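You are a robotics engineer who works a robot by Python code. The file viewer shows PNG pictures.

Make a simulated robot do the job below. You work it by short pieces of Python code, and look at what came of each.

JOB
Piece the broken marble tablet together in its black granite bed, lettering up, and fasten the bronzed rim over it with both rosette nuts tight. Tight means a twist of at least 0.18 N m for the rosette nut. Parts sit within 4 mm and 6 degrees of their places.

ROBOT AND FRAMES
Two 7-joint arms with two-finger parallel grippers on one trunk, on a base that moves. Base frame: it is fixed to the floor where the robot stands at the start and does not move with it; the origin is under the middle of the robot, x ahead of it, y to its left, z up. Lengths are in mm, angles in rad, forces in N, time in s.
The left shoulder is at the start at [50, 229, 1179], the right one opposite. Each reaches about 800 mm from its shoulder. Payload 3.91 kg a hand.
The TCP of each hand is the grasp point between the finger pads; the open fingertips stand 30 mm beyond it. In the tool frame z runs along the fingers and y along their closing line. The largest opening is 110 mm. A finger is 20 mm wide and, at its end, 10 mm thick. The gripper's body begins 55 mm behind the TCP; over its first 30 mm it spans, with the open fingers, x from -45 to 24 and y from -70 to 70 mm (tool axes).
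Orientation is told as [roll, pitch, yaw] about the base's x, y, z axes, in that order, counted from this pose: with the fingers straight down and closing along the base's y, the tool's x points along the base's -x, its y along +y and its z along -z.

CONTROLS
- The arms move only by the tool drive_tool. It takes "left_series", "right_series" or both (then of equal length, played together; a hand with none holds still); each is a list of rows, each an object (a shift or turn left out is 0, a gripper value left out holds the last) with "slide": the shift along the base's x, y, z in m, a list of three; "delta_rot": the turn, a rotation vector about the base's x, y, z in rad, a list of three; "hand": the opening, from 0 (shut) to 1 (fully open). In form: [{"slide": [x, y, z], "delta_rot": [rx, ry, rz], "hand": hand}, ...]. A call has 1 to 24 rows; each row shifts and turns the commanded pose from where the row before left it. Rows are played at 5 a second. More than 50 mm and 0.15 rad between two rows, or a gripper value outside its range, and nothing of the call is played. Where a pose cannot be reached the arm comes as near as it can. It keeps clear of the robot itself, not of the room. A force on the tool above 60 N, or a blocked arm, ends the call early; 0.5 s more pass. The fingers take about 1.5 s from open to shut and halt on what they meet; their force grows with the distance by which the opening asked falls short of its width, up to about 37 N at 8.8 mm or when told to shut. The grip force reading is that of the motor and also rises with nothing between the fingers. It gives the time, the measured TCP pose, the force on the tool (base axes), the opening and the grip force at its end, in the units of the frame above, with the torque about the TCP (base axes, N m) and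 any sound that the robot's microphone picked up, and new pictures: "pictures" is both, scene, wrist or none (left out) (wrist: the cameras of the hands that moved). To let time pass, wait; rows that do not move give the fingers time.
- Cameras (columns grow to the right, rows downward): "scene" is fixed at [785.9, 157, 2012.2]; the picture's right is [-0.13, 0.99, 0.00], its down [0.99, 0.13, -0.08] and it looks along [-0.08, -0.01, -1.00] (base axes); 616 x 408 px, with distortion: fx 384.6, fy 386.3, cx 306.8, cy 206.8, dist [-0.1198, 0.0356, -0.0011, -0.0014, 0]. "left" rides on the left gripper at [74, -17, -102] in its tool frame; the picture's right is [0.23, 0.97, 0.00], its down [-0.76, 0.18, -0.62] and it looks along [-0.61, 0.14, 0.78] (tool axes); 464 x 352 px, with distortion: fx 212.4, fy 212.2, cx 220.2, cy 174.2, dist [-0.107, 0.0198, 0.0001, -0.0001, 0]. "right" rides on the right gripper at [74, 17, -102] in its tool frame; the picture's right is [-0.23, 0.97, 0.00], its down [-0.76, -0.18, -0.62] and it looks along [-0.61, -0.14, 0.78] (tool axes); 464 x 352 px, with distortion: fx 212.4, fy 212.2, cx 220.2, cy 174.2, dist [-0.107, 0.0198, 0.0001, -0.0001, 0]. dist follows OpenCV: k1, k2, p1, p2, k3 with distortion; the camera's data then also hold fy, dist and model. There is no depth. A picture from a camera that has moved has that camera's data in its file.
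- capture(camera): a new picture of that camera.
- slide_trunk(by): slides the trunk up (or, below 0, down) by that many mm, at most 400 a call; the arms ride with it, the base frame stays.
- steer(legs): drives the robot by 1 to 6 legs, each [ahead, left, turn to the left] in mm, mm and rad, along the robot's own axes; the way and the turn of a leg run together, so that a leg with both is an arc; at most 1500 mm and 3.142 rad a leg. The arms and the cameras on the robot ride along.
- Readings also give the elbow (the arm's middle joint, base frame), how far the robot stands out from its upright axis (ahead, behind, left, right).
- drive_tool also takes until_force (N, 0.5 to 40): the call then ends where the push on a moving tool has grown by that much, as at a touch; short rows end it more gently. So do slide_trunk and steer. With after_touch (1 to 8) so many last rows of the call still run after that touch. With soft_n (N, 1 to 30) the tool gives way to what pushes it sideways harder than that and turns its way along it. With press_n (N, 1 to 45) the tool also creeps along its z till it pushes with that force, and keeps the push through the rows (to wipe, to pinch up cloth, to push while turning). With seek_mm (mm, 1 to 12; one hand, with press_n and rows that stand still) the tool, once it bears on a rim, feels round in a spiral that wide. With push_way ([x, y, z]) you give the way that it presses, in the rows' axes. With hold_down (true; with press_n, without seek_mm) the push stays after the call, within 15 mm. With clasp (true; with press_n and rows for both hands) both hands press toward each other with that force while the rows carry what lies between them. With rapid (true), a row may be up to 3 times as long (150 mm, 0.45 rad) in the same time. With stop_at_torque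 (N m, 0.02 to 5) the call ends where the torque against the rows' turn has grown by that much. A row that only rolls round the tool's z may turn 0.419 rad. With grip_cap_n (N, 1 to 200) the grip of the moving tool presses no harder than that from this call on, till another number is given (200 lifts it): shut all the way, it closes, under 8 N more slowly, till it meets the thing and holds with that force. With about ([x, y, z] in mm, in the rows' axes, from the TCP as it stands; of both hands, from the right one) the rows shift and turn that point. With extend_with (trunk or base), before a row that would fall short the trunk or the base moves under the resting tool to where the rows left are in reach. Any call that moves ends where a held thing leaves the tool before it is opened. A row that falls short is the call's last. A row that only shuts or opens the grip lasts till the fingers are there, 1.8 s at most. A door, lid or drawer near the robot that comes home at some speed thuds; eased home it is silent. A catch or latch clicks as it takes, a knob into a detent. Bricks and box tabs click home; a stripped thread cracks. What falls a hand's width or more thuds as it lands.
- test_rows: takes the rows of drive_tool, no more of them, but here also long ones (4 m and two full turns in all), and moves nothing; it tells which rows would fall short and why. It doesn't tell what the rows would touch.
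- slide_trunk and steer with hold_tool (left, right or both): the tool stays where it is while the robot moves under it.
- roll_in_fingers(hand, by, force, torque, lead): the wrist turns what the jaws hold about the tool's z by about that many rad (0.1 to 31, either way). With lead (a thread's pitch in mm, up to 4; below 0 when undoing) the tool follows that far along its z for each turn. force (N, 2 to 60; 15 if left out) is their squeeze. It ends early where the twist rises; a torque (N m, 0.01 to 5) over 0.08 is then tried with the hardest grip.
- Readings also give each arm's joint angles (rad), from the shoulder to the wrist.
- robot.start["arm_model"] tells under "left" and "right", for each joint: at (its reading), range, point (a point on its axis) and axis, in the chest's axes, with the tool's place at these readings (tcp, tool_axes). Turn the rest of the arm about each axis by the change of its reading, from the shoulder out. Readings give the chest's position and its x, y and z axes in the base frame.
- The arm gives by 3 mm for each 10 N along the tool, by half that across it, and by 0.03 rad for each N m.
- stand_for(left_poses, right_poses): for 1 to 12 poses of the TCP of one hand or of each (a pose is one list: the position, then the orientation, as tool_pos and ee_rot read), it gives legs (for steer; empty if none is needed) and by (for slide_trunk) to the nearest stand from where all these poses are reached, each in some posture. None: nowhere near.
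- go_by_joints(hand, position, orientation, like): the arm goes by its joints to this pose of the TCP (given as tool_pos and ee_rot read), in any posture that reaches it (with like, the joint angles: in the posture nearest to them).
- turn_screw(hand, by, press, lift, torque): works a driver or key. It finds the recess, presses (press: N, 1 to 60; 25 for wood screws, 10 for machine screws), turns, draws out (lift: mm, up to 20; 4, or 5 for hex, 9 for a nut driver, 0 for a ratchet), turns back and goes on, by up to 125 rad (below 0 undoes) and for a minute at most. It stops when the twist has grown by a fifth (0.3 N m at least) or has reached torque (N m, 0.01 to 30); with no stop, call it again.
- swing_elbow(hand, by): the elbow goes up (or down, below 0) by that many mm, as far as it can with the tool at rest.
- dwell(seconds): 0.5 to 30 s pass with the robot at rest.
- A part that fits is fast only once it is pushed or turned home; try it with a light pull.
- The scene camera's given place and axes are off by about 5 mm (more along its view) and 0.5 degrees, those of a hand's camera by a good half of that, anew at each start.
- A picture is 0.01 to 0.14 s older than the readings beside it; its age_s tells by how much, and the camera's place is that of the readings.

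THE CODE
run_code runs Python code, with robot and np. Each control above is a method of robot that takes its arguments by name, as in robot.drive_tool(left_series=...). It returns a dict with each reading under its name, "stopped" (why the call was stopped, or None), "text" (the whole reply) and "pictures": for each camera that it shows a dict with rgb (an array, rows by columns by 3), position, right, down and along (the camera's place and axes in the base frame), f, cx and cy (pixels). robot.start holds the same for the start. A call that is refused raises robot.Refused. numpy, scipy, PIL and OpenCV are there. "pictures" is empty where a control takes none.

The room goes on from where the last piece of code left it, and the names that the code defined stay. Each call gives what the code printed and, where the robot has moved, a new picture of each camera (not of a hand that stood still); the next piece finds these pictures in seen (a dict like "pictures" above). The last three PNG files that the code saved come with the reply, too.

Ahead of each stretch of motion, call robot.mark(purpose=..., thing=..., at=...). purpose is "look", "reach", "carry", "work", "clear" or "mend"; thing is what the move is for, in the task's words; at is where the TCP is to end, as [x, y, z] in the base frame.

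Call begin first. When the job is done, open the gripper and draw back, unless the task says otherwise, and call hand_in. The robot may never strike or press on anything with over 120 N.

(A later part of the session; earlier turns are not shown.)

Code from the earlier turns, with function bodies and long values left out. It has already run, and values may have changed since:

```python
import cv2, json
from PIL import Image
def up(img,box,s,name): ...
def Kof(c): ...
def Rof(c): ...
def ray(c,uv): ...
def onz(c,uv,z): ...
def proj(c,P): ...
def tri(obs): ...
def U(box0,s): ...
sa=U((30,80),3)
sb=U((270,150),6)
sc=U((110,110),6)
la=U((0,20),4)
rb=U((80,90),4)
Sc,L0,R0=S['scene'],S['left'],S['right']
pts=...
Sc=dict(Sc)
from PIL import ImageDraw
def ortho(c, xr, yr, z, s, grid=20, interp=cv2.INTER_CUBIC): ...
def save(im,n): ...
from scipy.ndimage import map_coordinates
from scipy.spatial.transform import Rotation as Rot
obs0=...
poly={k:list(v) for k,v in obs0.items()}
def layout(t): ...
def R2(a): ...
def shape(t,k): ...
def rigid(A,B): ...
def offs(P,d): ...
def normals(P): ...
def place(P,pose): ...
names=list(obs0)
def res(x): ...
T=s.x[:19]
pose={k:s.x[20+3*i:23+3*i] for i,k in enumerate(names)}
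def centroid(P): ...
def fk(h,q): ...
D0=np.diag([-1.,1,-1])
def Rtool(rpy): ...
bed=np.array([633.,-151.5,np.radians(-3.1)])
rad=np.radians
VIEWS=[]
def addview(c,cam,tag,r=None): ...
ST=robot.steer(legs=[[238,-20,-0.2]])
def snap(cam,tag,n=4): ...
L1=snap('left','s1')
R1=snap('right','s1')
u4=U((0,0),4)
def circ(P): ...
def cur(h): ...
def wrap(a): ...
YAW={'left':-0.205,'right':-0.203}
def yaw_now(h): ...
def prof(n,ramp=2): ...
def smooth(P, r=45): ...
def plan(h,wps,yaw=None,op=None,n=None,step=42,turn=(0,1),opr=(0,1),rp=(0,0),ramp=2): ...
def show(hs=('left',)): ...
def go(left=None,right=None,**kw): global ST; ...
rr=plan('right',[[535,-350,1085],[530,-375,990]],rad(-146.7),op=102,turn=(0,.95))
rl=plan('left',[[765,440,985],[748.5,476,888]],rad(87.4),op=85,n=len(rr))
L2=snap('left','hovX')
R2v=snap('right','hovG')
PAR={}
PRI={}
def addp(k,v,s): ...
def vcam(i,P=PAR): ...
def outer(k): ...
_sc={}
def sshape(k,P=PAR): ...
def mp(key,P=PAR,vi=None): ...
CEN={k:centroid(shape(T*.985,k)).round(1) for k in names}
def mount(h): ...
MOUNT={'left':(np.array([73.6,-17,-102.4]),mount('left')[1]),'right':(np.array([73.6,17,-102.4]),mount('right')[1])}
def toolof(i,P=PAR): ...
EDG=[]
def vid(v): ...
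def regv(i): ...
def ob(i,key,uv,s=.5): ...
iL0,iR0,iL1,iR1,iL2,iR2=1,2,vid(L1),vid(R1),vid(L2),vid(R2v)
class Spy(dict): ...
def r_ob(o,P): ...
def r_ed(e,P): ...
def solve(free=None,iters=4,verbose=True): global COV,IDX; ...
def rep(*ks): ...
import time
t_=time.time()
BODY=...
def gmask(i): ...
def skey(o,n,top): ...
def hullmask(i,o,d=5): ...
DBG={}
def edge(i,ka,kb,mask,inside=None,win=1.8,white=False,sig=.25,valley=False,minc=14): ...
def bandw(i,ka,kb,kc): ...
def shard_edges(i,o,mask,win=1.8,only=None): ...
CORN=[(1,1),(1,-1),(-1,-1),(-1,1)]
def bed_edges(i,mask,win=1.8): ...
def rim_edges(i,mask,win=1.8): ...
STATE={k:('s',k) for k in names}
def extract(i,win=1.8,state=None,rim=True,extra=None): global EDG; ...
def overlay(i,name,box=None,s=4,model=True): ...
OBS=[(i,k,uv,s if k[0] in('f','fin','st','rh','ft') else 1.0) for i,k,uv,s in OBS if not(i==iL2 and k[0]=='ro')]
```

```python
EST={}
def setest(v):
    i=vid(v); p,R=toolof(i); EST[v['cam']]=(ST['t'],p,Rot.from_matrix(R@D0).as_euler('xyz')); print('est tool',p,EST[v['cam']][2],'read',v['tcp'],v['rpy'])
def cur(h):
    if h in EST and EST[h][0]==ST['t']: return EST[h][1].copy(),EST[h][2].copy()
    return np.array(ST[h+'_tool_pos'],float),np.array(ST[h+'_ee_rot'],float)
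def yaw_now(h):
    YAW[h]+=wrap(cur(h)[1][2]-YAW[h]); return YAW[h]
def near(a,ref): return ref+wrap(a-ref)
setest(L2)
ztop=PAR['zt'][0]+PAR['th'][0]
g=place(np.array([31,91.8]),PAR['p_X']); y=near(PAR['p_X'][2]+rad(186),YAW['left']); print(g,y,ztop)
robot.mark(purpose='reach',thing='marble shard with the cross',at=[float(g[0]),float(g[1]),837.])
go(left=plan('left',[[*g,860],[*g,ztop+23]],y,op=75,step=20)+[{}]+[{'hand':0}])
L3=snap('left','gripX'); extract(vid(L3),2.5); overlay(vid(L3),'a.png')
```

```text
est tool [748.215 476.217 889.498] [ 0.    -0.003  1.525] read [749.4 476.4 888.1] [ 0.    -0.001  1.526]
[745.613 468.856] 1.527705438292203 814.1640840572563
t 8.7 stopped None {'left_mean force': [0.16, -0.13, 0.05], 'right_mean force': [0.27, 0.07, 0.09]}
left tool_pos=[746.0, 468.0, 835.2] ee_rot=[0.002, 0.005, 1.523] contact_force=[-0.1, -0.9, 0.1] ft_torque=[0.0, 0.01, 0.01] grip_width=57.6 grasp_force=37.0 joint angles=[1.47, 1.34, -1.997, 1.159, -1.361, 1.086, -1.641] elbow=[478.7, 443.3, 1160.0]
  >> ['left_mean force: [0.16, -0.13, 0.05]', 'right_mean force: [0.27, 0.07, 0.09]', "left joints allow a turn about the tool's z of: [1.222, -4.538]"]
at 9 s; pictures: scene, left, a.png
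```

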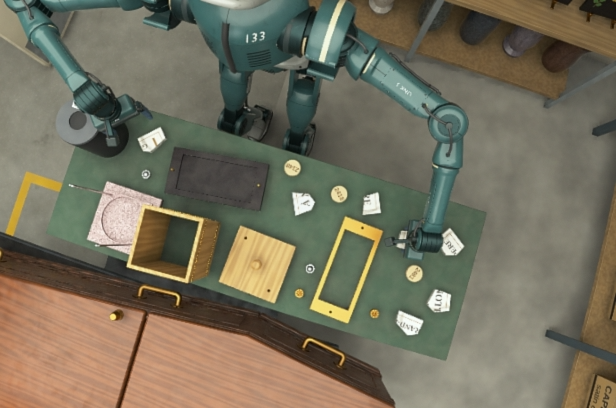

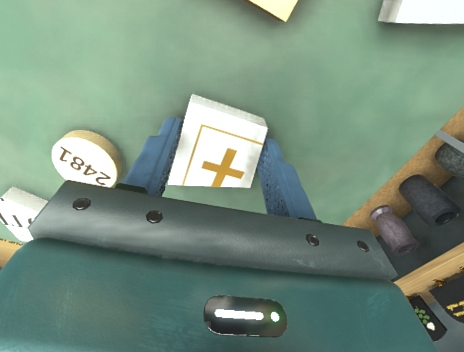

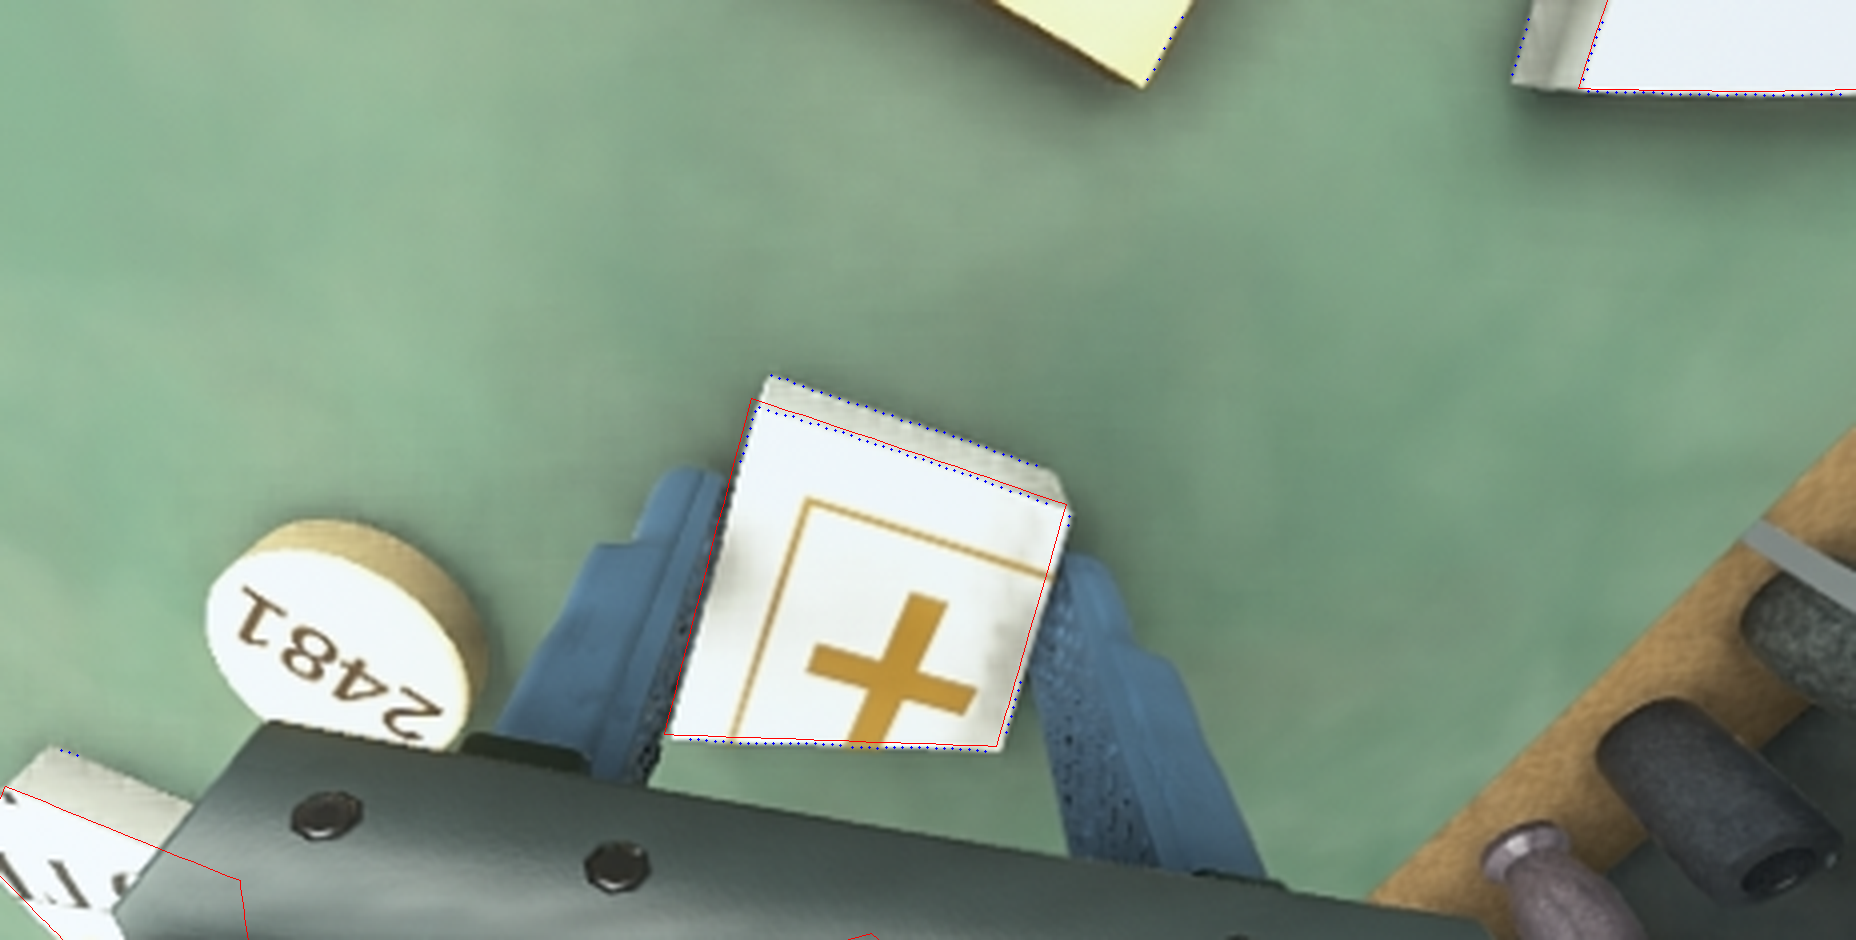

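```python
NH=[0]
def hold(k,v):
    i=vid(v); p,R=toolof(i); Rd=R@D0; ps=PAR['p_'+k]
    c=Rd.T@(np.r_[place(CEN[k],ps),PAR['zt'][0]+PAR['th'][0]]-p); e=Rot.from_matrix(Rd.T@Rot.from_euler('z',ps[2]).as_matrix()).as_euler('xyz')
    key='h_'+k; addp(key,[c[0],c[1],e[2],c[2],e[0],e[1]],[3,3,.1,.6,.004,.004]); STATE[k]=('h',k,key); v['state']=dict(STATE)
    refit(v,[key],(4,2.5,1.8)); return key
def refit(v,keys=(),wins=(3,1.8,1.5)):
    i=vid(v)
    for w in wins: extract(i,w,rim=RIM_ON_TABLE); regv(i); solve(['v%d'%i,*keys],3,False)
    rep('v%d'%i,*keys)
RIM_ON_TABLE=True
def target(k,d=(0,0,0),h='left'):
    # tool x,y,z,yaw with the held shard on the bed's floor, d off its place
    q=PAR[STATE[k][2]]; yw=PAR['bed'][2]+d[2]-q[2]
    xy=place(CEN[k]+d[:2],PAR['bed'])-R2(yw)@q[:2]
    return np.r_[xy,PAR['zt'][0]+PAR['hb'][0]-PAR['hr'][0]+PAR['th'][0]-q[3]],yw
hold('X',L3); solve(); rep('zt','th','c_left','h_X'); setest(L3)
print(Rtool(L3['rpy']).T@(L3['position']-L3['tcp']))
p,yw=target('X',(-2,-2,0)); yw=near(yw,np.pi); print(p,yw); c0=cur('left')[0]
robot.mark(purpose='carry',thing='marble shard with the cross',at=[float(x) for x in p])
rows=plan('left',[[c0[0],c0[1]-5,915],[p[0],p[1]+10,915],[p[0],p[1],p[2]+22]],yw,turn=(.04,.92)); print(len(rows),robot.test_rows(left_series=rows)['text'])
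go(left=rows+[{},{}])
L4=snap('left','overX'); extract(vid(L4),3); overlay(vid(L4),'a.png')
```

```text
v7 [-0.267 -0.293 -0.014  0.     0.    -0.   ] +- [0.188 0.18  0.167 0.001 0.001 0.001]
h_X [  8.237  -0.905   3.042 -22.095  -0.001   0.005] +- [0.149 0.141 0.004 0.272 0.004 0.003]
rms 0.44 277
zt [798.755] +- [0.559]
th [15.463] +- [0.194]
c_left [-1.1    0.578  0.606 -0.001  0.006 -0.007] +- [0.286 0.402 0.45  0.001 0.001 0.001]
h_X [  8.135  -0.994   3.043 -22.128  -0.001   0.005] +- [0.486 0.766 0.005 0.473 0.004 0.003]
est tool [744.925 468.104 836.271] [-0.001  0.007  1.523] read [746.  468.  835.2] [0.002 0.005 1.523]
[  73.253  -15.485 -103.766]
[667.875 -59.462 850.355] 3.1859170749899013
17 every row is in reach
t 12.6 stopped None {'left_mean force': [-0.04, 0.19, -1.67], 'right_mean force': [-0.25, -0.71, 0.16]}
left tool_pos=[669.2, -58.6, 873.1] ee_rot=[0.002, -0.004, -3.093] contact_force=[0.4, 0.1, -1.4] ft_torque=[-0.01, -0.05, -0.04] grip_width=57.6 grasp_force=37.4 joint angles=[1.515, 0.443, -1.874, 1.74, -1.676, 1.255, 1.574] elbow=[638.7, 223.3, 1155.5]
  >> ['left_mean force: [-0.04, 0.19, -1.67]', 'right_mean force: [-0.25, -0.71, 0.16]', "left joints allow a turn about the tool's z of: [4.538, -1.396]"]
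at 13 s; pictures: scene, left, a.png
```

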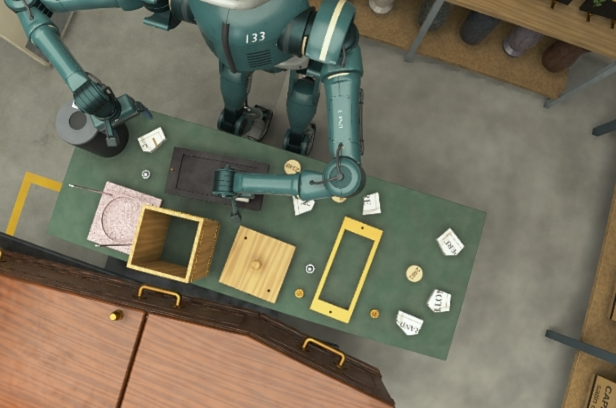

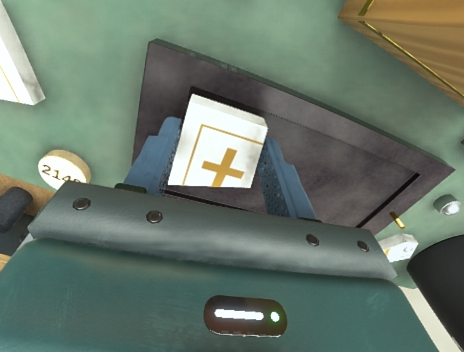

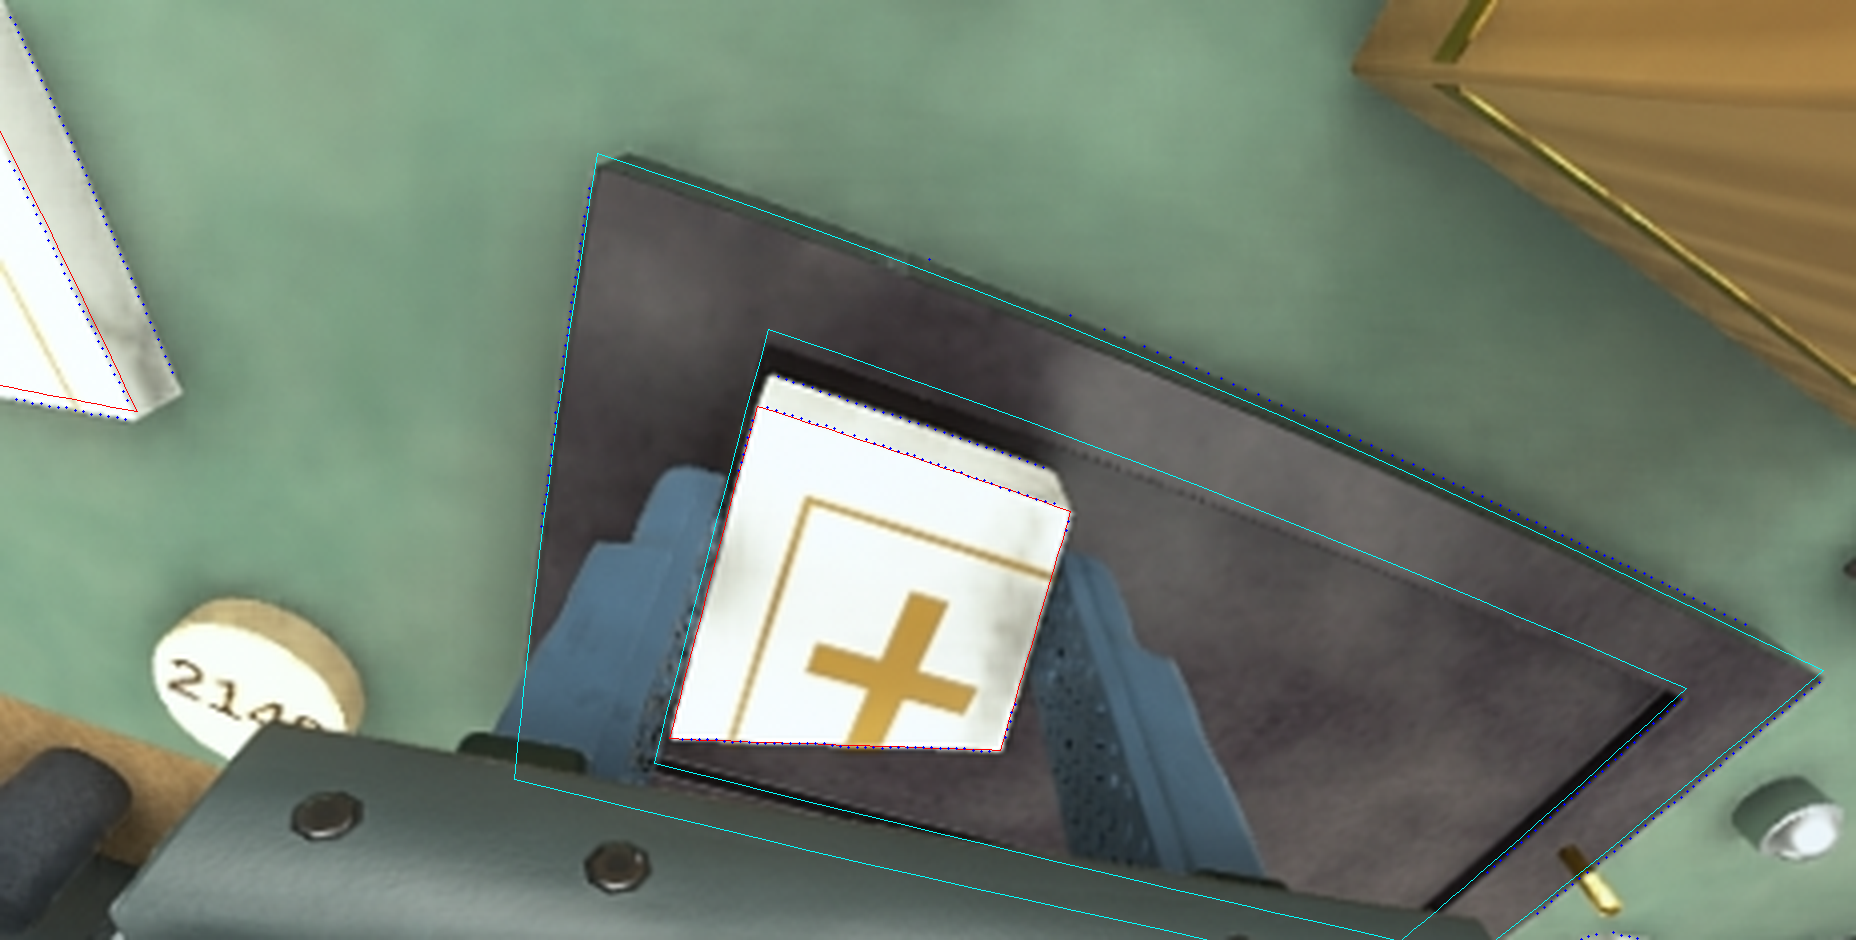

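```python
i=vid(L4)
for key,uv in {('bo',1,1,1):(597,165),('bo',1,1,0):(628,153),('bo',1,-1,1):(1823,677),('bi',1,-1,1):(1685,700),('bi',1,-1,0):(1667,691),('bi',1,1,1):(768,343),('st',-1):(1611,907),('s','A','T2',1):(135,421),('s','A','T2',0):(182,393)}.items(): ob(i,key,u4(*uv),.6)
EDG=[e for e in EDG if e[0]!=i]
solve()
def bed_edges(i,mask,win=1.8):
    c=vcam(i); ctr=np.r_[PAR['bed'][:2],815]
    for a,b in zip(CORN,CORN[1:]+CORN[:1]):
        for t in('bo','bi'):
            A,B=mp((t,*a,1)),mp((t,*b,1)); n=np.cross(B-A,[0,0,1]); n*=np.sign(n@(A-ctr))*(1 if t=='bo' else -1)
            vis=n@(c['position']-A)>0; w=bandw(i,(t,*a,1),(t,*b,1),(t,*a,0))
            if not vis:
                if t=='bo': edge(i,(t,*a,1),(t,*b,1),mask,None,win,minc=8)
                elif c['cam']!='scene': edge(i,(t,*a,1),(t,*b,1),mask,None,win,valley=True,sig=.5)
            elif w>3:
                for z in(0,1): edge(i,(t,*a,z),(t,*b,z),mask,None,min(win,w/2.2),minc=8)
            elif t=='bi' and w>.5: edge(i,(t,*a,.5),(t,*b,.5),mask,None,win,valley=True,sig=.3)
def allfit(n=2):
    for it in range(n):
        for j in range(len(VIEWS)):
            if 'state' in VIEWS[j]: extract(j,1.6,rim=VIEWS[j].get('rim',True))
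        solve(iters=3,verbose=it==n-1)
allfit()
rep(*[k for k in PAR if k[0] not in 'pdlt' or k=='th']); overlay(i,'a.png'); setest(L4)
for v in VIEWS[1:]:
    Rt=Rtool(v['rpy']); print(v['cam'],Rt.T@(v['position']-v['tcp']),Rot.from_matrix((Rof(v)@Rt)@MOUNT[v['cam']][1].T).as_rotvec()*1000)
```

```text
rms 0.48 286
rms 0.48 305
c_left [-0.796  0.05   0.36  -0.002  0.005 -0.007] +- [0.246 0.37  0.412 0.001 0.001 0.001]
c_right [-1.465 -1.153  2.449 -0.004  0.003 -0.003] +- [0.309 0.41  0.502 0.001 0.001 0.001]
c_scene [ 2.044 -0.048  6.3    0.005  0.001 -0.004] +- [2.743 3.636 1.074 0.003 0.002 0.001]
zt [799.099] +- [0.521]
th [15.419] +- [0.139]
hb [21.028] +- [0.245]
hr [4.955] +- [0.209]
bed [ 632.096 -147.786   -0.054] +- [0.247 0.243 0.001]
bo [148.744 309.773] +- [0.212 0.355]
bi [110.371 241.173] +- [0.26  0.359]
sp [276.085] +- [0.546]
hs [42.484] +- [0.516]
T [240.508 110.679  68.171  -3.825 -55.353  36.845 -47.395 -14.608  -0.178   4.224  57.687 -10.143  36.736   5.007   7.668 -18.078 -42.455   9.441 -64.477] +- [1.483 0.615 0.544 0.518 0.694 0.596 1.003 0.297 0.656 0.271 0.531 0.555 0.588 0.588 0.545 0.533 0.734 0.599 0.705]
gap [0.28] +- [0.282]
fw [ 9.072 30.042] +- [0.199 0.417]
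rim [858.604 293.243   1.331] +- [0.356 0.422 0.002]
ro [126.411 303.468] +- [0.632 0.472]
ri [101.302 229.261] +- [0.642 1.049]
hrim [13.102] +- [0.416]
v1 [ 0.422 -0.335 -0.374  0.001  0.001  0.001] +- [0.337 0.331 0.332 0.001 0.001 0.001]
v2 [ 0.523  0.069  0.028 -0.     0.002  0.   ] +- [0.34  0.347 0.321 0.001 0.001 0.001]
v4 [-0.492  0.226 -0.194 -0.    -0.002  0.   ] +- [0.325 0.326 0.323 0.001 0.001 0.001]
v3 [-0.245 -0.077 -0.242 -0.    -0.001 -0.   ] +- [0.324 0.32  0.322 0.001 0.001 0.001]
v5 [-0.08  -0.335 -0.211  0.     0.    -0.   ] +- [0.308 0.295 0.301 0.001 0.001 0.001]
v6 [-0.431 -0.046 -0.099  0.    -0.    -0.001] +- [0.359 0.349 0.371 0.001 0.001 0.001]
bw_left [0.195] +- [0.063]
bw_right [0.192] +- [0.064]
bw_scene [0.186] +- [0.06]
bd_left [-0.125] +- [0.056]
bd_right [0.007] +- [0.054]
bd_scene [-0.158] +- [0.111]
v7 [ 0.03  -0.093 -0.051  0.     0.    -0.   ] +- [0.304 0.292 0.304 0.001 0.001 0.001]
h_X [  7.551  -0.803   3.041 -21.855  -0.001   0.005] +- [0.44  0.747 0.004 0.461 0.004 0.003]
v8 [ 0.238 -0.831 -0.011  0.    -0.     0.   ] +- [0.305 0.303 0.298 0.001 0.001 0.001]
est tool [669.326 -59.168 873.1  ] [ 0.002 -0.001 -3.092] read [669.2 -58.6 873.1] [ 0.002 -0.004 -3.093]
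left [  72.854  -17.882 -103.3  ] [-0.809  2.241 -0.545]
right [  72.803   15.6   -102.627] [1.488 1.493 0.38 ]
left [  73.639  -16.72  -102.826] [-1.169 -2.649  1.385]
right [  73.008   16.805 -102.29 ] [-1.186  0.02  -2.055]
left [  73.58   -15.415 -103.874] [ 1.977  0.408 -0.84 ]
right [  72.753   17.891 -102.628] [-0.301 -1.513  1.675]
left [  73.253  -15.485 -103.766] [-2.082  1.787  1.477]
left [  72.689  -16.563 -103.125] [-2.606 -1.188  0.943]
at 13 s; pictures: a.png
```

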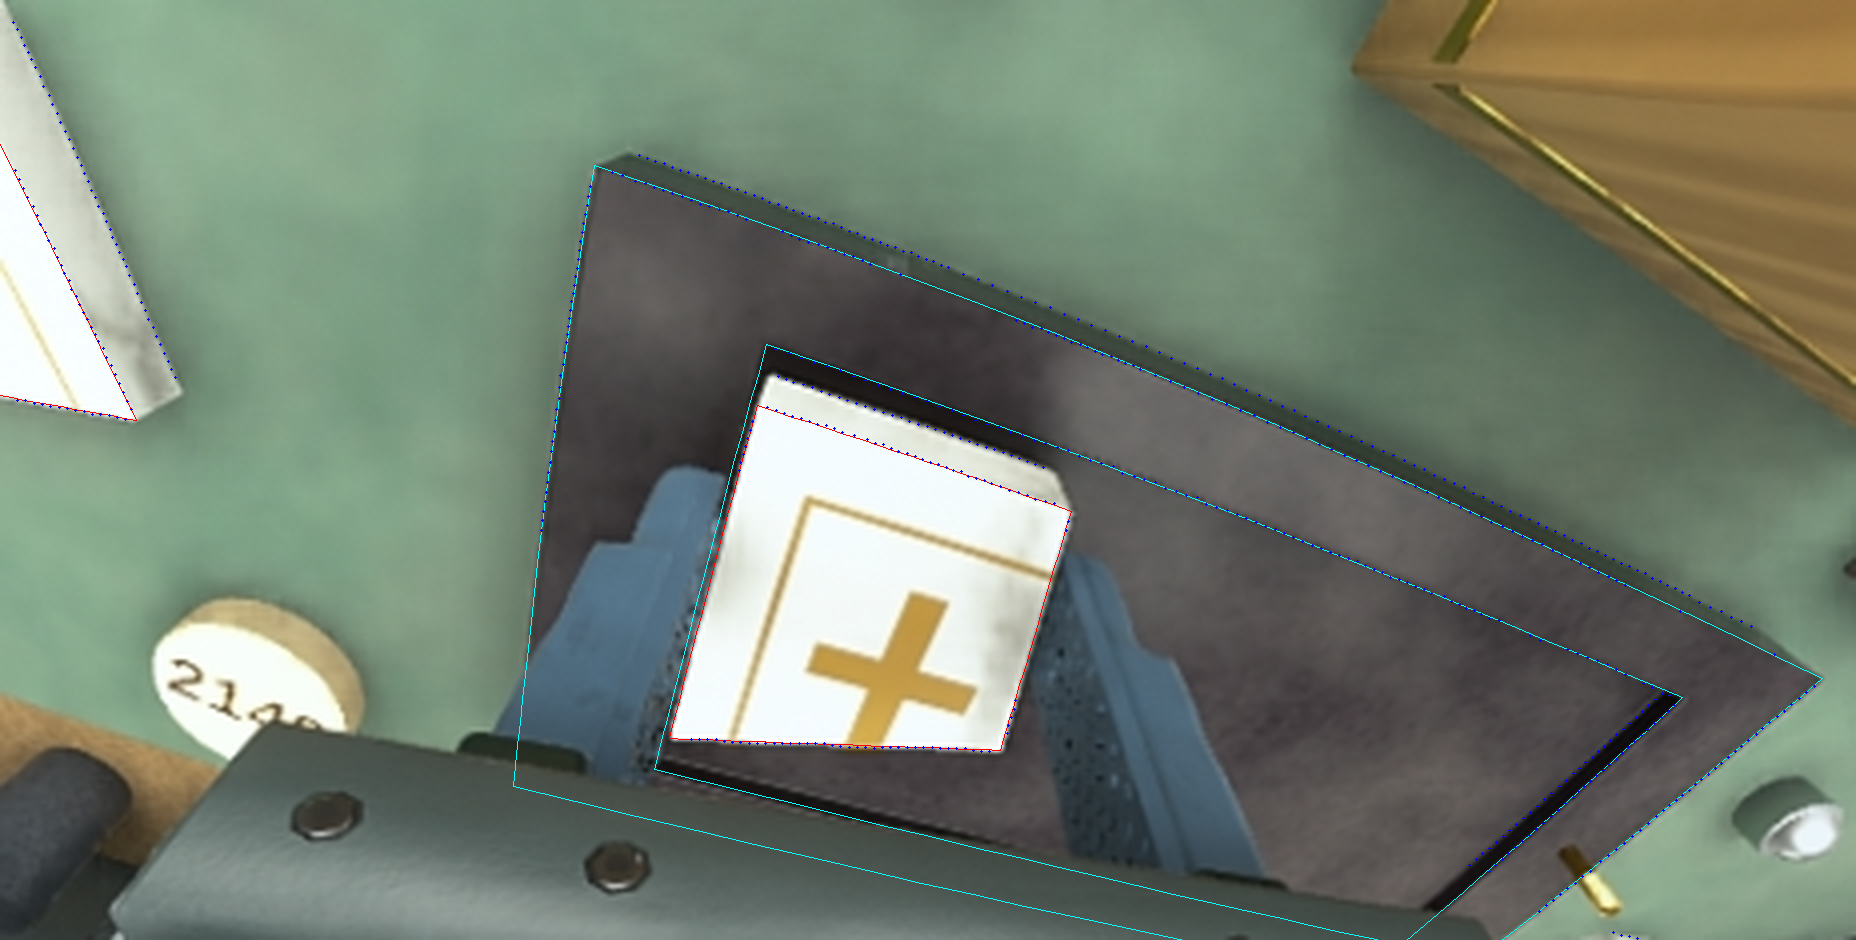

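```python
MOUNT={'left':(np.array([73.1,-16.6,-103.0]),mount('left')[1]),'right':(np.array([73.1,16.6,-103.0]),mount('right')[1])}
def regv(i,force=False):
    v=VIEWS[i]
    if v['cam']!='scene' and (force or 'v%d'%i not in PAR):
        if 'R_' not in v: vcam(i)
        Rt=Rtool(v['rpy']); m,Rm=MOUNT[v['cam']]; R=v['R_']
        d=np.r_[R@(v['tcp']+Rt@m-v['position']),Rot.from_matrix(R@(Rm@Rt.T).T).as_rotvec()]
        addp('v%d'%i,d/2,[.4,.4,.4,.0009,.0009,.0009])
for j in range(1,len(VIEWS)): regv(j,True)
solve(); rep('zt','th','hb','hr','bed','bi','T','gap','h_X','c_left'); setest(L4)
def slack(): return (PAR['bi']-PAR['T'][[1,0]])/2
s_=slack(); print(s_)
p1,yw=target('X',(s_[0]-2,s_[1]-2,0)); p2,_=target('X',(s_[0]+.3,s_[1]+.3,0)); yw=near(yw,YAW['left']); print(p1,p2,yw)
def lin(a,b,n): return [{'slide':[float(x) for x in (np.array(b)-np.array(a))/1000/n]} for _ in range(n)]
Z=np.array([0,0,1.])
go(left=plan('left',[p1+2.5*Z],yw,n=4)+lin(p1+2.5*Z,p2+.3*Z,2)+[{},{},{}])
L5=snap('left','inX'); refit(L5); setest(L5); overlay(vid(L5),'a.png',(100,20,330,200),6,model=False)
```

```text
rms 0.47 305
zt [798.195] +- [0.519]
th [15.431] +- [0.139]
hb [21.032] +- [0.244]
hr [4.954] +- [0.209]
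bed [ 632.12  -147.632   -0.056] +- [0.241 0.238 0.001]
bi [110.427 241.295] +- [0.26  0.357]
T [240.631 110.714  68.236  -3.707 -55.442  36.806 -47.396 -14.568  -0.125   4.275  57.746 -10.06   36.682   5.031   7.714 -18.025 -42.301   9.628 -64.414] +- [1.483 0.615 0.544 0.517 0.693 0.596 1.003 0.297 0.656 0.271 0.531 0.553 0.588 0.589 0.545 0.531 0.732 0.599 0.704]
gap [0.315] +- [0.282]
h_X [  7.919  -0.586   3.041 -21.933  -0.001   0.004] +- [0.439 0.746 0.004 0.461 0.004 0.003]
c_left [-0.91  -0.454  0.825 -0.002  0.004 -0.006] +- [0.244 0.368 0.411 0.001 0.001 0.001]
est tool [669.892 -58.823 872.401] [ 0.002 -0.003 -3.092] read [669.2 -58.6 873.1] [ 0.002 -0.004 -3.093]
[-0.144  0.332]
[667.21  -58.596 851.636] [669.634 -56.427 851.636] 3.186985603447586
t 14.5 stopped None {'left_mean force': [-1.01, -0.53, -0.38], 'right_mean force': [0.0, 0.03, -0.14]}
left tool_pos=[669.9, -56.9, 852.0] ee_rot=[0.002, -0.004, -3.093] contact_force=[-1.7, -0.4, -1.6] ft_torque=[0.03, 0.03, 0.03] grip_width=57.6 grasp_force=37.4 joint angles=[1.478, 0.438, -1.892, 1.719, -1.71, 1.225, 1.571] elbow=[638.8, 223.0, 1144.9]
  >> ['left_mean force: [-1.01, -0.53, -0.38]', 'right_mean force: [0.0, 0.03, -0.14]', "left joints allow a turn about the tool's z of: [4.538, -1.396]"]
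v9 [-0.085 -0.296  0.464 -0.    -0.002 -0.002] +- [0.129 0.133 0.07  0.001 0.    0.   ]
est tool [669.213 -56.616 851.763] [ 0.001 -0.004 -3.093] read [669.9 -56.9 852. ] [ 0.002 -0.004 -3.093]
at 15 s; pictures: scene, left, a.png
```

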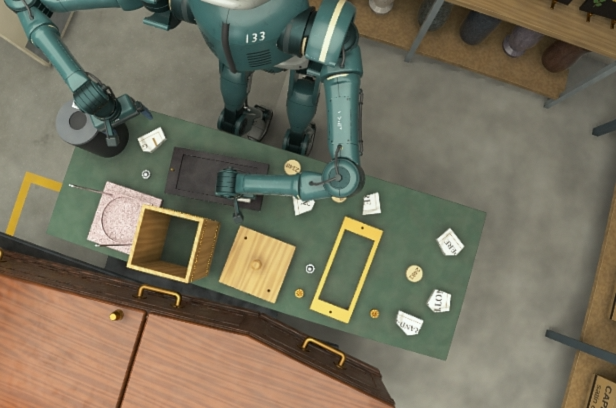

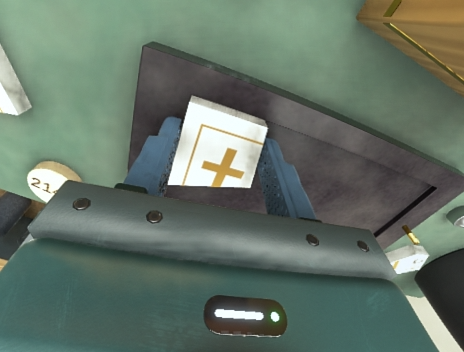

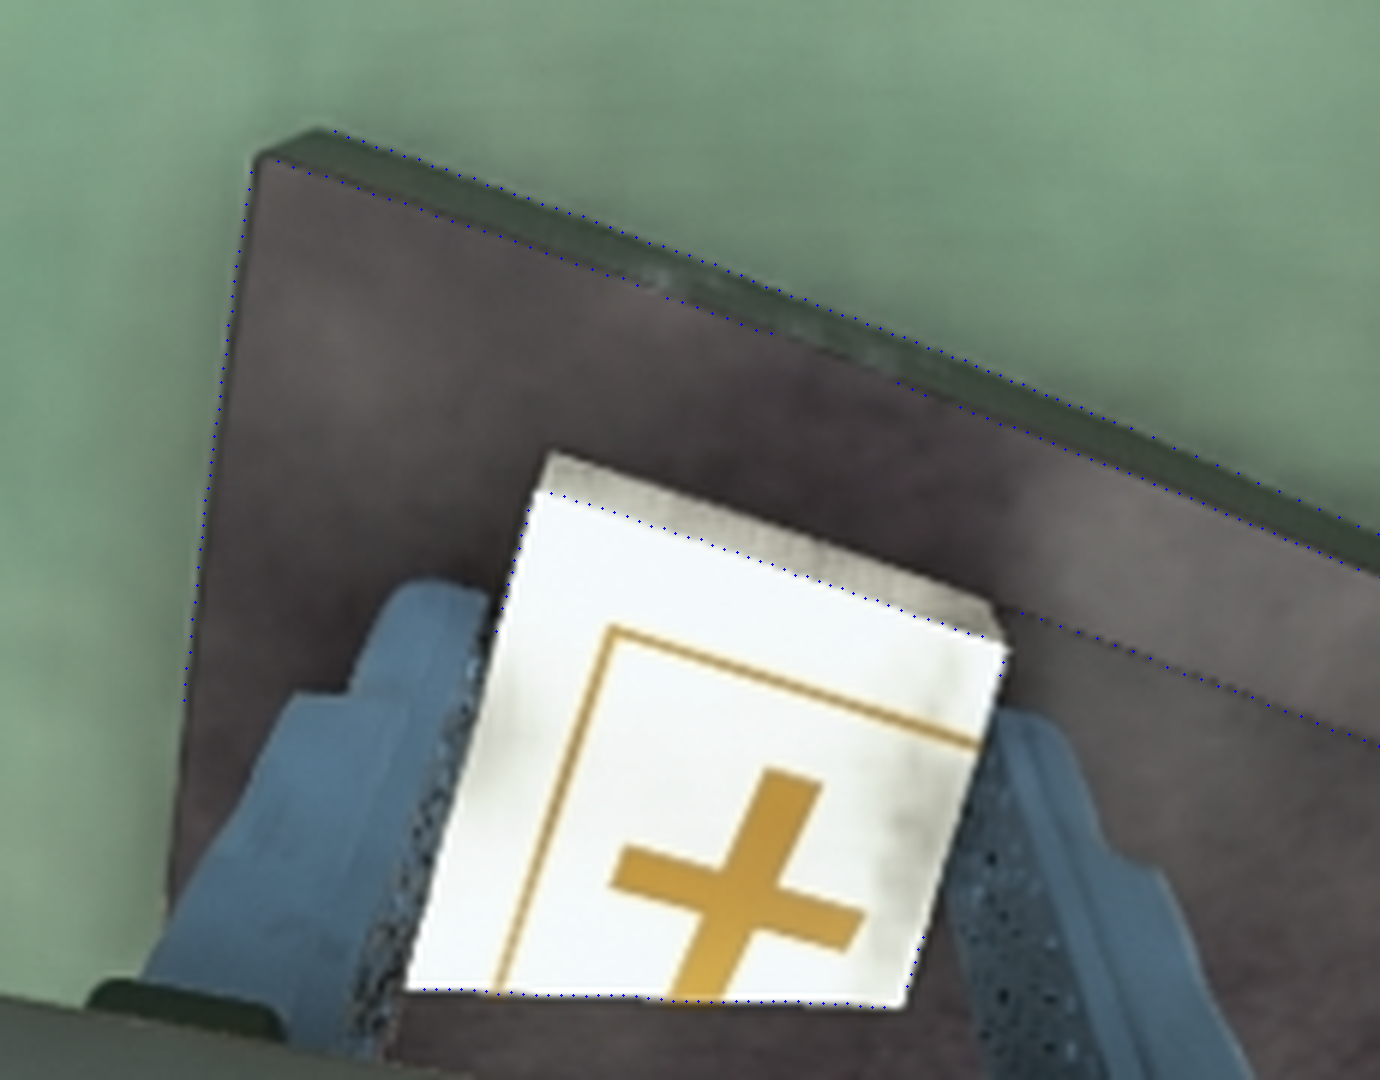

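```python
def S_(x=0,y=0,z=0,**k): return {'slide':[x/1000,y/1000,z/1000],**k}
def placed(k,v):
    i=vid(v); o=STATE[k]; W_=np.array([mp(skey(o,n,1),PAR,i) for n in poly[k]]); B=(W_[:,:2]-PAR['bed'][:2])@R2(PAR['bed'][2])
    q=rigid(sshape(k)-CEN[k],B-CEN[k]); print(k,'in bed off',q,'top z above seat',W_[:,2]-(PAR['zt'][0]+PAR['hb'][0]-PAR['hr'][0]+PAR['th'][0])); return q
def release(k,v):
    q=placed(k,v); addp('b_'+k,q,[.7,.7,.02]); STATE[k]=('b',k,'b_'+k)
go(left=[S_(.3,.6,-.2),{},{}])
L6=snap('left','inX2'); refit(L6); setest(L6); release('X',L6)
robot.mark(purpose='clear',thing='marble shard with the cross',at=[670,-56,900])
go(left=[{'hand':68/110}])
L7=snap('left','relX'); refit(L7,['b_X']); setest(L7)
g=place(np.array([30.5,-85.]),PAR['p_RE']); y=near(PAR['p_RE'][2]+rad(85),YAW['left']); print(g,y); c0=cur('left')[0]
robot.mark(purpose='reach',thing='marble shard with RE',at=[float(g[0]),float(g[1]),836.])
go(left=plan('left',[[c0[0],c0[1],925],[g[0],g[1]-5,915],[*g,875]],y,op=72,opr=(.2,1),turn=(.15,1)))
L8=snap('left','hovRE'); refit(L8,['p_RE']); allfit(1); setest(L8); overlay(vid(L8),'a.png'); rep('zt','th','hb','hr','bed','bi','T','gap','b_X','c_left')
```

```text
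t 15.2 stopped None {'left_mean force': [-0.5, -2.13, 2.13], 'right_mean force': [-0.35, 0.03, 0.41]}
left tool_pos=[669.8, -56.9, 852.0] ee_rot=[0.002, -0.002, -3.093] contact_force=[-0.9, -2.7, 1.4] ft_torque=[0.03, -0.02, -0.05] grip_width=57.6 grasp_force=36.8 joint angles=[1.478, 0.44, -1.894, 1.721, -1.714, 1.225, 1.573] elbow=[638.8, 223.0, 1144.9]
  >> ['left_mean force: [-0.5, -2.13, 2.13]', 'right_mean force: [-0.35, 0.03, 0.41]', "left joints allow a turn about the tool's z of: [4.538, -1.396]"]
v10 [ 1.234  0.711  0.246  0.    -0.    -0.001] +- [0.129 0.133 0.07  0.001 0.    0.   ]
est tool [669.157 -56.554 851.689] [ 0.002 -0.003 -3.094] read [669.8 -56.9 852. ] [ 0.002 -0.002 -3.093]
X in bed off [-0.37   0.415  0.003] top z above seat [-0.231 -0.071  0.318  0.257]
t 16.3 stopped None {'left_mean force': [-0.1, -0.26, 0.25], 'right_mean force': [0.09, 0.16, -0.08]}
left tool_pos=[670.0, -56.8, 852.0] ee_rot=[0.0, -0.002, -3.093] contact_force=[-0.8, -0.8, 0.7] ft_torque=[-0.01, -0.03, 0.02] grip_width=68.4 grasp_force=0.0 joint angles=[1.478, 0.438, -1.894, 1.719, -1.712, 1.227, 1.573] elbow=[638.8, 223.0, 1144.9]
  >> ['left_mean force: [-0.1, -0.26, 0.25]', 'right_mean force: [0.09, 0.16, -0.08]', "left joints allow a turn about the tool's z of: [4.538, -1.396]"]
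v11 [ 1.254  0.832  0.214  0.001 -0.001 -0.001] +- [0.124 0.132 0.068 0.001 0.    0.   ]
b_X [-0.304  0.251  0.002] +- [0.095 0.101 0.003]
est tool [669.307 -56.424 851.714] [-0.    -0.004 -3.094] read [670.  -56.8 852. ] [ 0.    -0.002 -3.093]
[642.687 344.313] 3.285587859446596
t 19.5 stopped None {}
left tool_pos=[640.2, 346.4, 875.1] ee_rot=[-0.001, -0.004, -2.996] contact_force=[0.4, 0.0, -1.3] ft_torque=[-0.01, -0.01, -0.03] grip_width=72.5 grasp_force=0.1 joint angles=[1.571, 1.644, -1.95, 1.96, -1.719, 1.223, 0.691] elbow=[391.6, 476.7, 1169.9]
  >> ["left joints allow a turn about the tool's z of: [3.665, -2.269]"]
v12 [ 0.86   0.012 -0.406  0.    -0.001 -0.   ] +- [0.12  0.143 0.137 0.001 0.001 0.   ]
p_RE [566.991 295.181   1.802] +- [0.162 0.207 0.002]
rms 0.45 373
est tool [641.211 346.586 875.843] [-0.001 -0.003 -2.996] read [640.2 346.4 875.1] [-0.001 -0.004 -2.996]
zt [798.065] +- [0.475]
th [15.461] +- [0.09]
hb [20.799] +- [0.139]
hr [4.761] +- [0.108]
bed [ 632.284 -147.667   -0.055] +- [0.202 0.203 0.001]
bi [110.733 241.506] +- [0.198 0.286]
T [240.667 110.838  68.31   -3.866 -55.565  36.765 -47.485 -14.479   0.089   4.367  57.824 -10.139  36.653   4.989   7.718 -17.968 -42.454   9.935 -64.632] +- [1.001 0.459 0.374 0.408 0.464 0.484 0.981 0.237 0.281 0.208 0.364 0.352 0.434 0.442 0.409 0.51  0.69  0.322 0.472]
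gap [0.314] +- [0.205]
b_X [-0.294  0.314  0.003] +- [0.242 0.495 0.003]
c_left [-0.639 -0.57   0.918 -0.003  0.004 -0.007] +- [0.196 0.316 0.377 0.001 0.001 0.001]
at 20 s; pictures: scene, left, a.png
```

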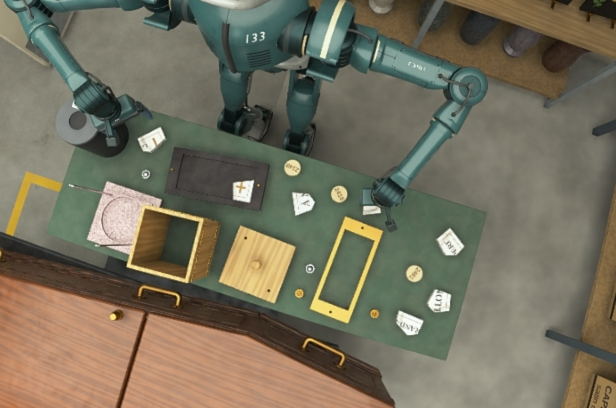

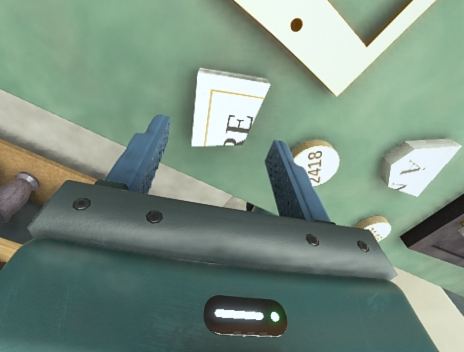

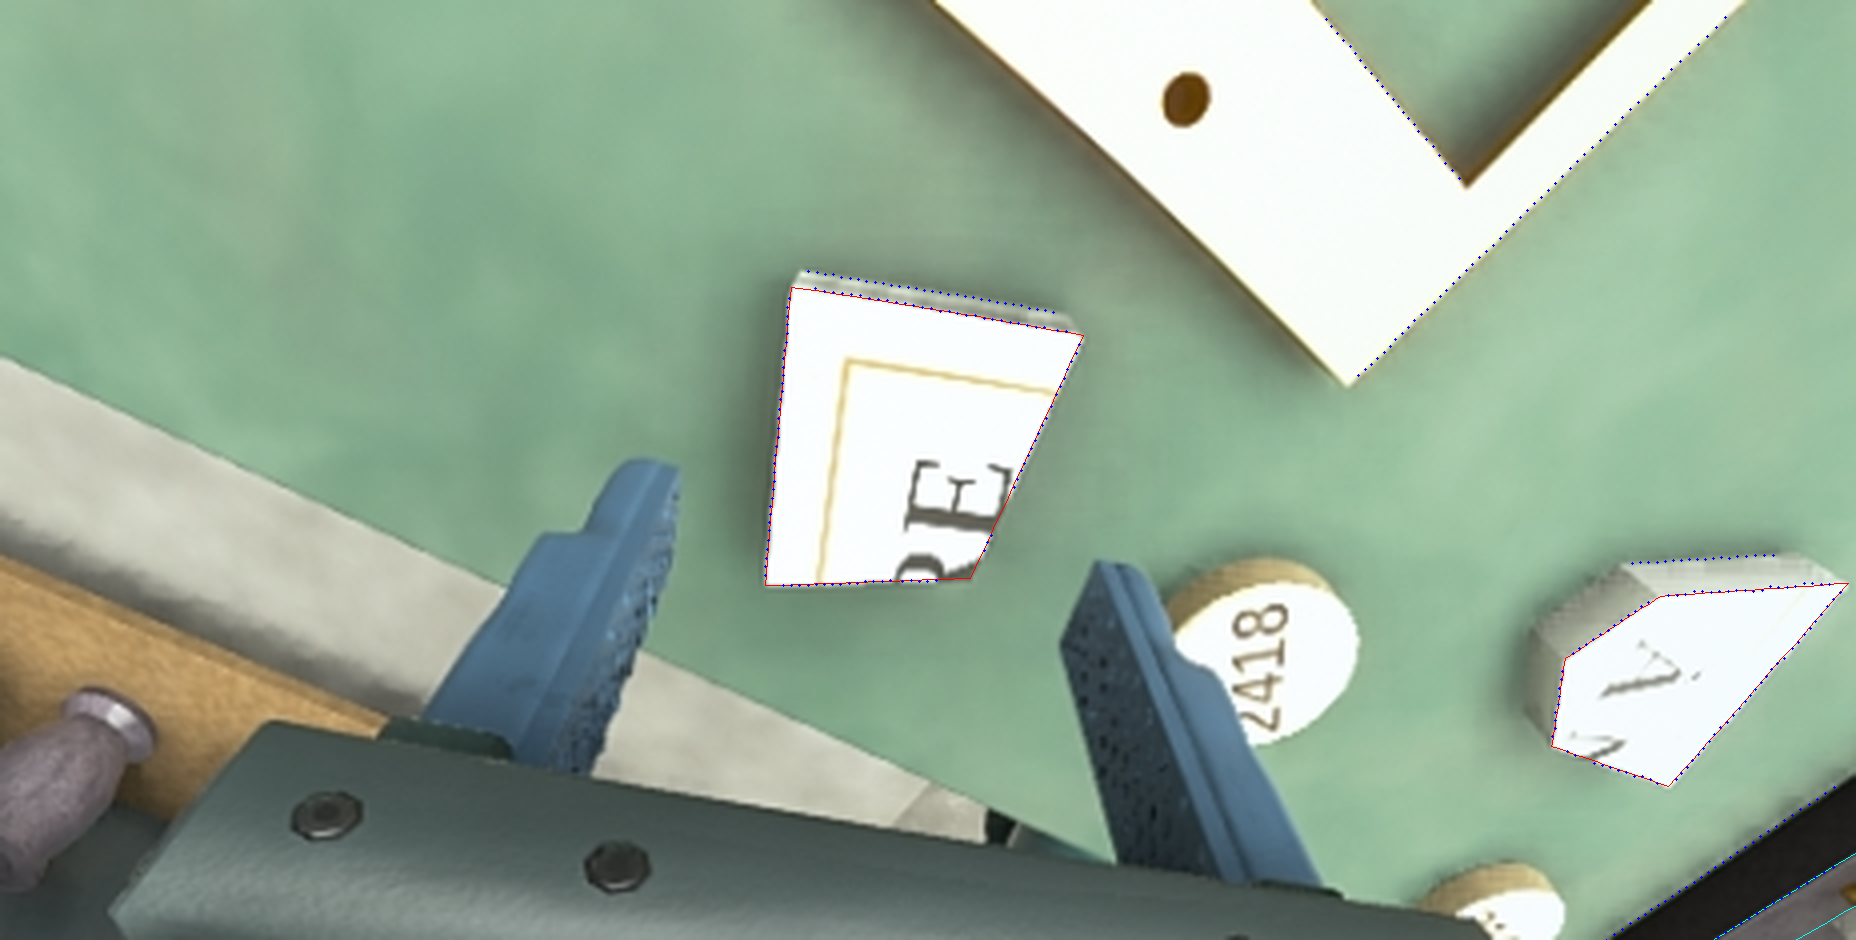

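```python
def show(hs=('left',)):
    print('t',ST['t'],'stopped',ST['stopped'])
    for h in hs: print(' ',h,*[f"{k}={ST.get(h+'_'+k)}" for k in('tool_pos','ee_rot','contact_force','mean force','ft_torque','grip_width','grasp_force','joint angles','elbow')])
    known=set(robot.start.keys())
    ex=[l for l in ST['text'].split('\n') if l.split(':')[0] not in known and 'mean force' not in l and 'joints allow' not in l]
    if ex: print('  >>',ex)
def ztop(): return PAR['zt'][0]+PAR['th'][0]
g=place(np.array([30.5,-85.]),PAR['p_RE']); y=near(PAR['p_RE'][2]+rad(85),YAW['left'])
go(left=plan('left',[[*g,855],[*g,ztop()+22.5]],y,step=20)+[{}]+[{'hand':0}])
V=snap('left','gripRE'); hold('RE',V); setest(V); overlay(vid(V),'a.png')
assert 46<ST['left_grip_width']<54
s_=slack(); p,yw=target('RE',(s_[0]-2,-s_[1]+2,0)); yw=near(yw,1.5); print(p,yw); c0=cur('left')[0]
robot.mark(purpose='carry',thing='marble shard with RE',at=[float(x) for x in p])
rows=plan('left',[[c0[0],c0[1]-5,915],[p[0]-3,p[1]+10,915],[p[0],p[1],p[2]+20]],yw,turn=(.04,.8)); tr=robot.test_rows(left_series=rows)['text']; print(len(rows),tr)
assert tr.startswith('every')
go(left=rows+[{},{}])
V=snap('left','overRE'); refit(V,['b_X']); setest(V); overlay(vid(V),'b.png')
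```

```text
t 21.4 stopped None
  left tool_pos=[643.3, 344.8, 835.3] ee_rot=[-0.001, 0.006, -3.005] contact_force=[-0.3, -0.2, -0.3] mean force=[0.07, 0.38, -0.36] ft_torque=[-0.01, -0.03, 0.01] grip_width=49.3 grasp_force=36.6 joint angles=[1.489, 1.576, -2.007, 1.902, -1.759, 1.08, 0.716] elbow=[411.1, 470.9, 1169.6]
v13 [-0.442 -0.215 -0.111  0.001 -0.001 -0.002] +- [0.17  0.172 0.188 0.001 0.001 0.001]
h_RE [ -4.103   0.488  -1.476 -21.967   0.003  -0.   ] +- [0.104 0.08  0.003 0.217 0.003 0.004]
est tool [643.591 344.929 834.73 ] [-0.001  0.007 -3.005] read [643.3 344.8 835.3] [-0.001  0.006 -3.005]
[ 657.156 -234.157  851.531] 1.4206280936150484
19 every row is in reach
t 25.7 stopped None
  left tool_pos=[656.9, -234.2, 870.9] ee_rot=[0.004, 0.0, 1.426] contact_force=[-0.2, -0.1, -1.2] mean force=[0.16, -0.29, -1.79] ft_torque=[0.0, -0.01, -0.03] grip_width=49.3 grasp_force=37.2 joint angles=[1.457, -0.119, -1.826, 1.166, -1.578, 1.306, -0.211] elbow=[618.9, 53.1, 1139.5]
v14 [-0.395  0.158  1.44  -0.     0.     0.   ] +- [0.16  0.168 0.152 0.001 0.001 0.001]
b_X [-0.294  0.314  0.003] +- [0.082 0.064 0.003]
est tool [ 656.653 -234.499  869.602] [0.003 0.    1.425] read [ 656.9 -234.2  870.9] [0.004 0.    1.426]
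at 26 s; pictures: scene, left, a.png, b.png
```

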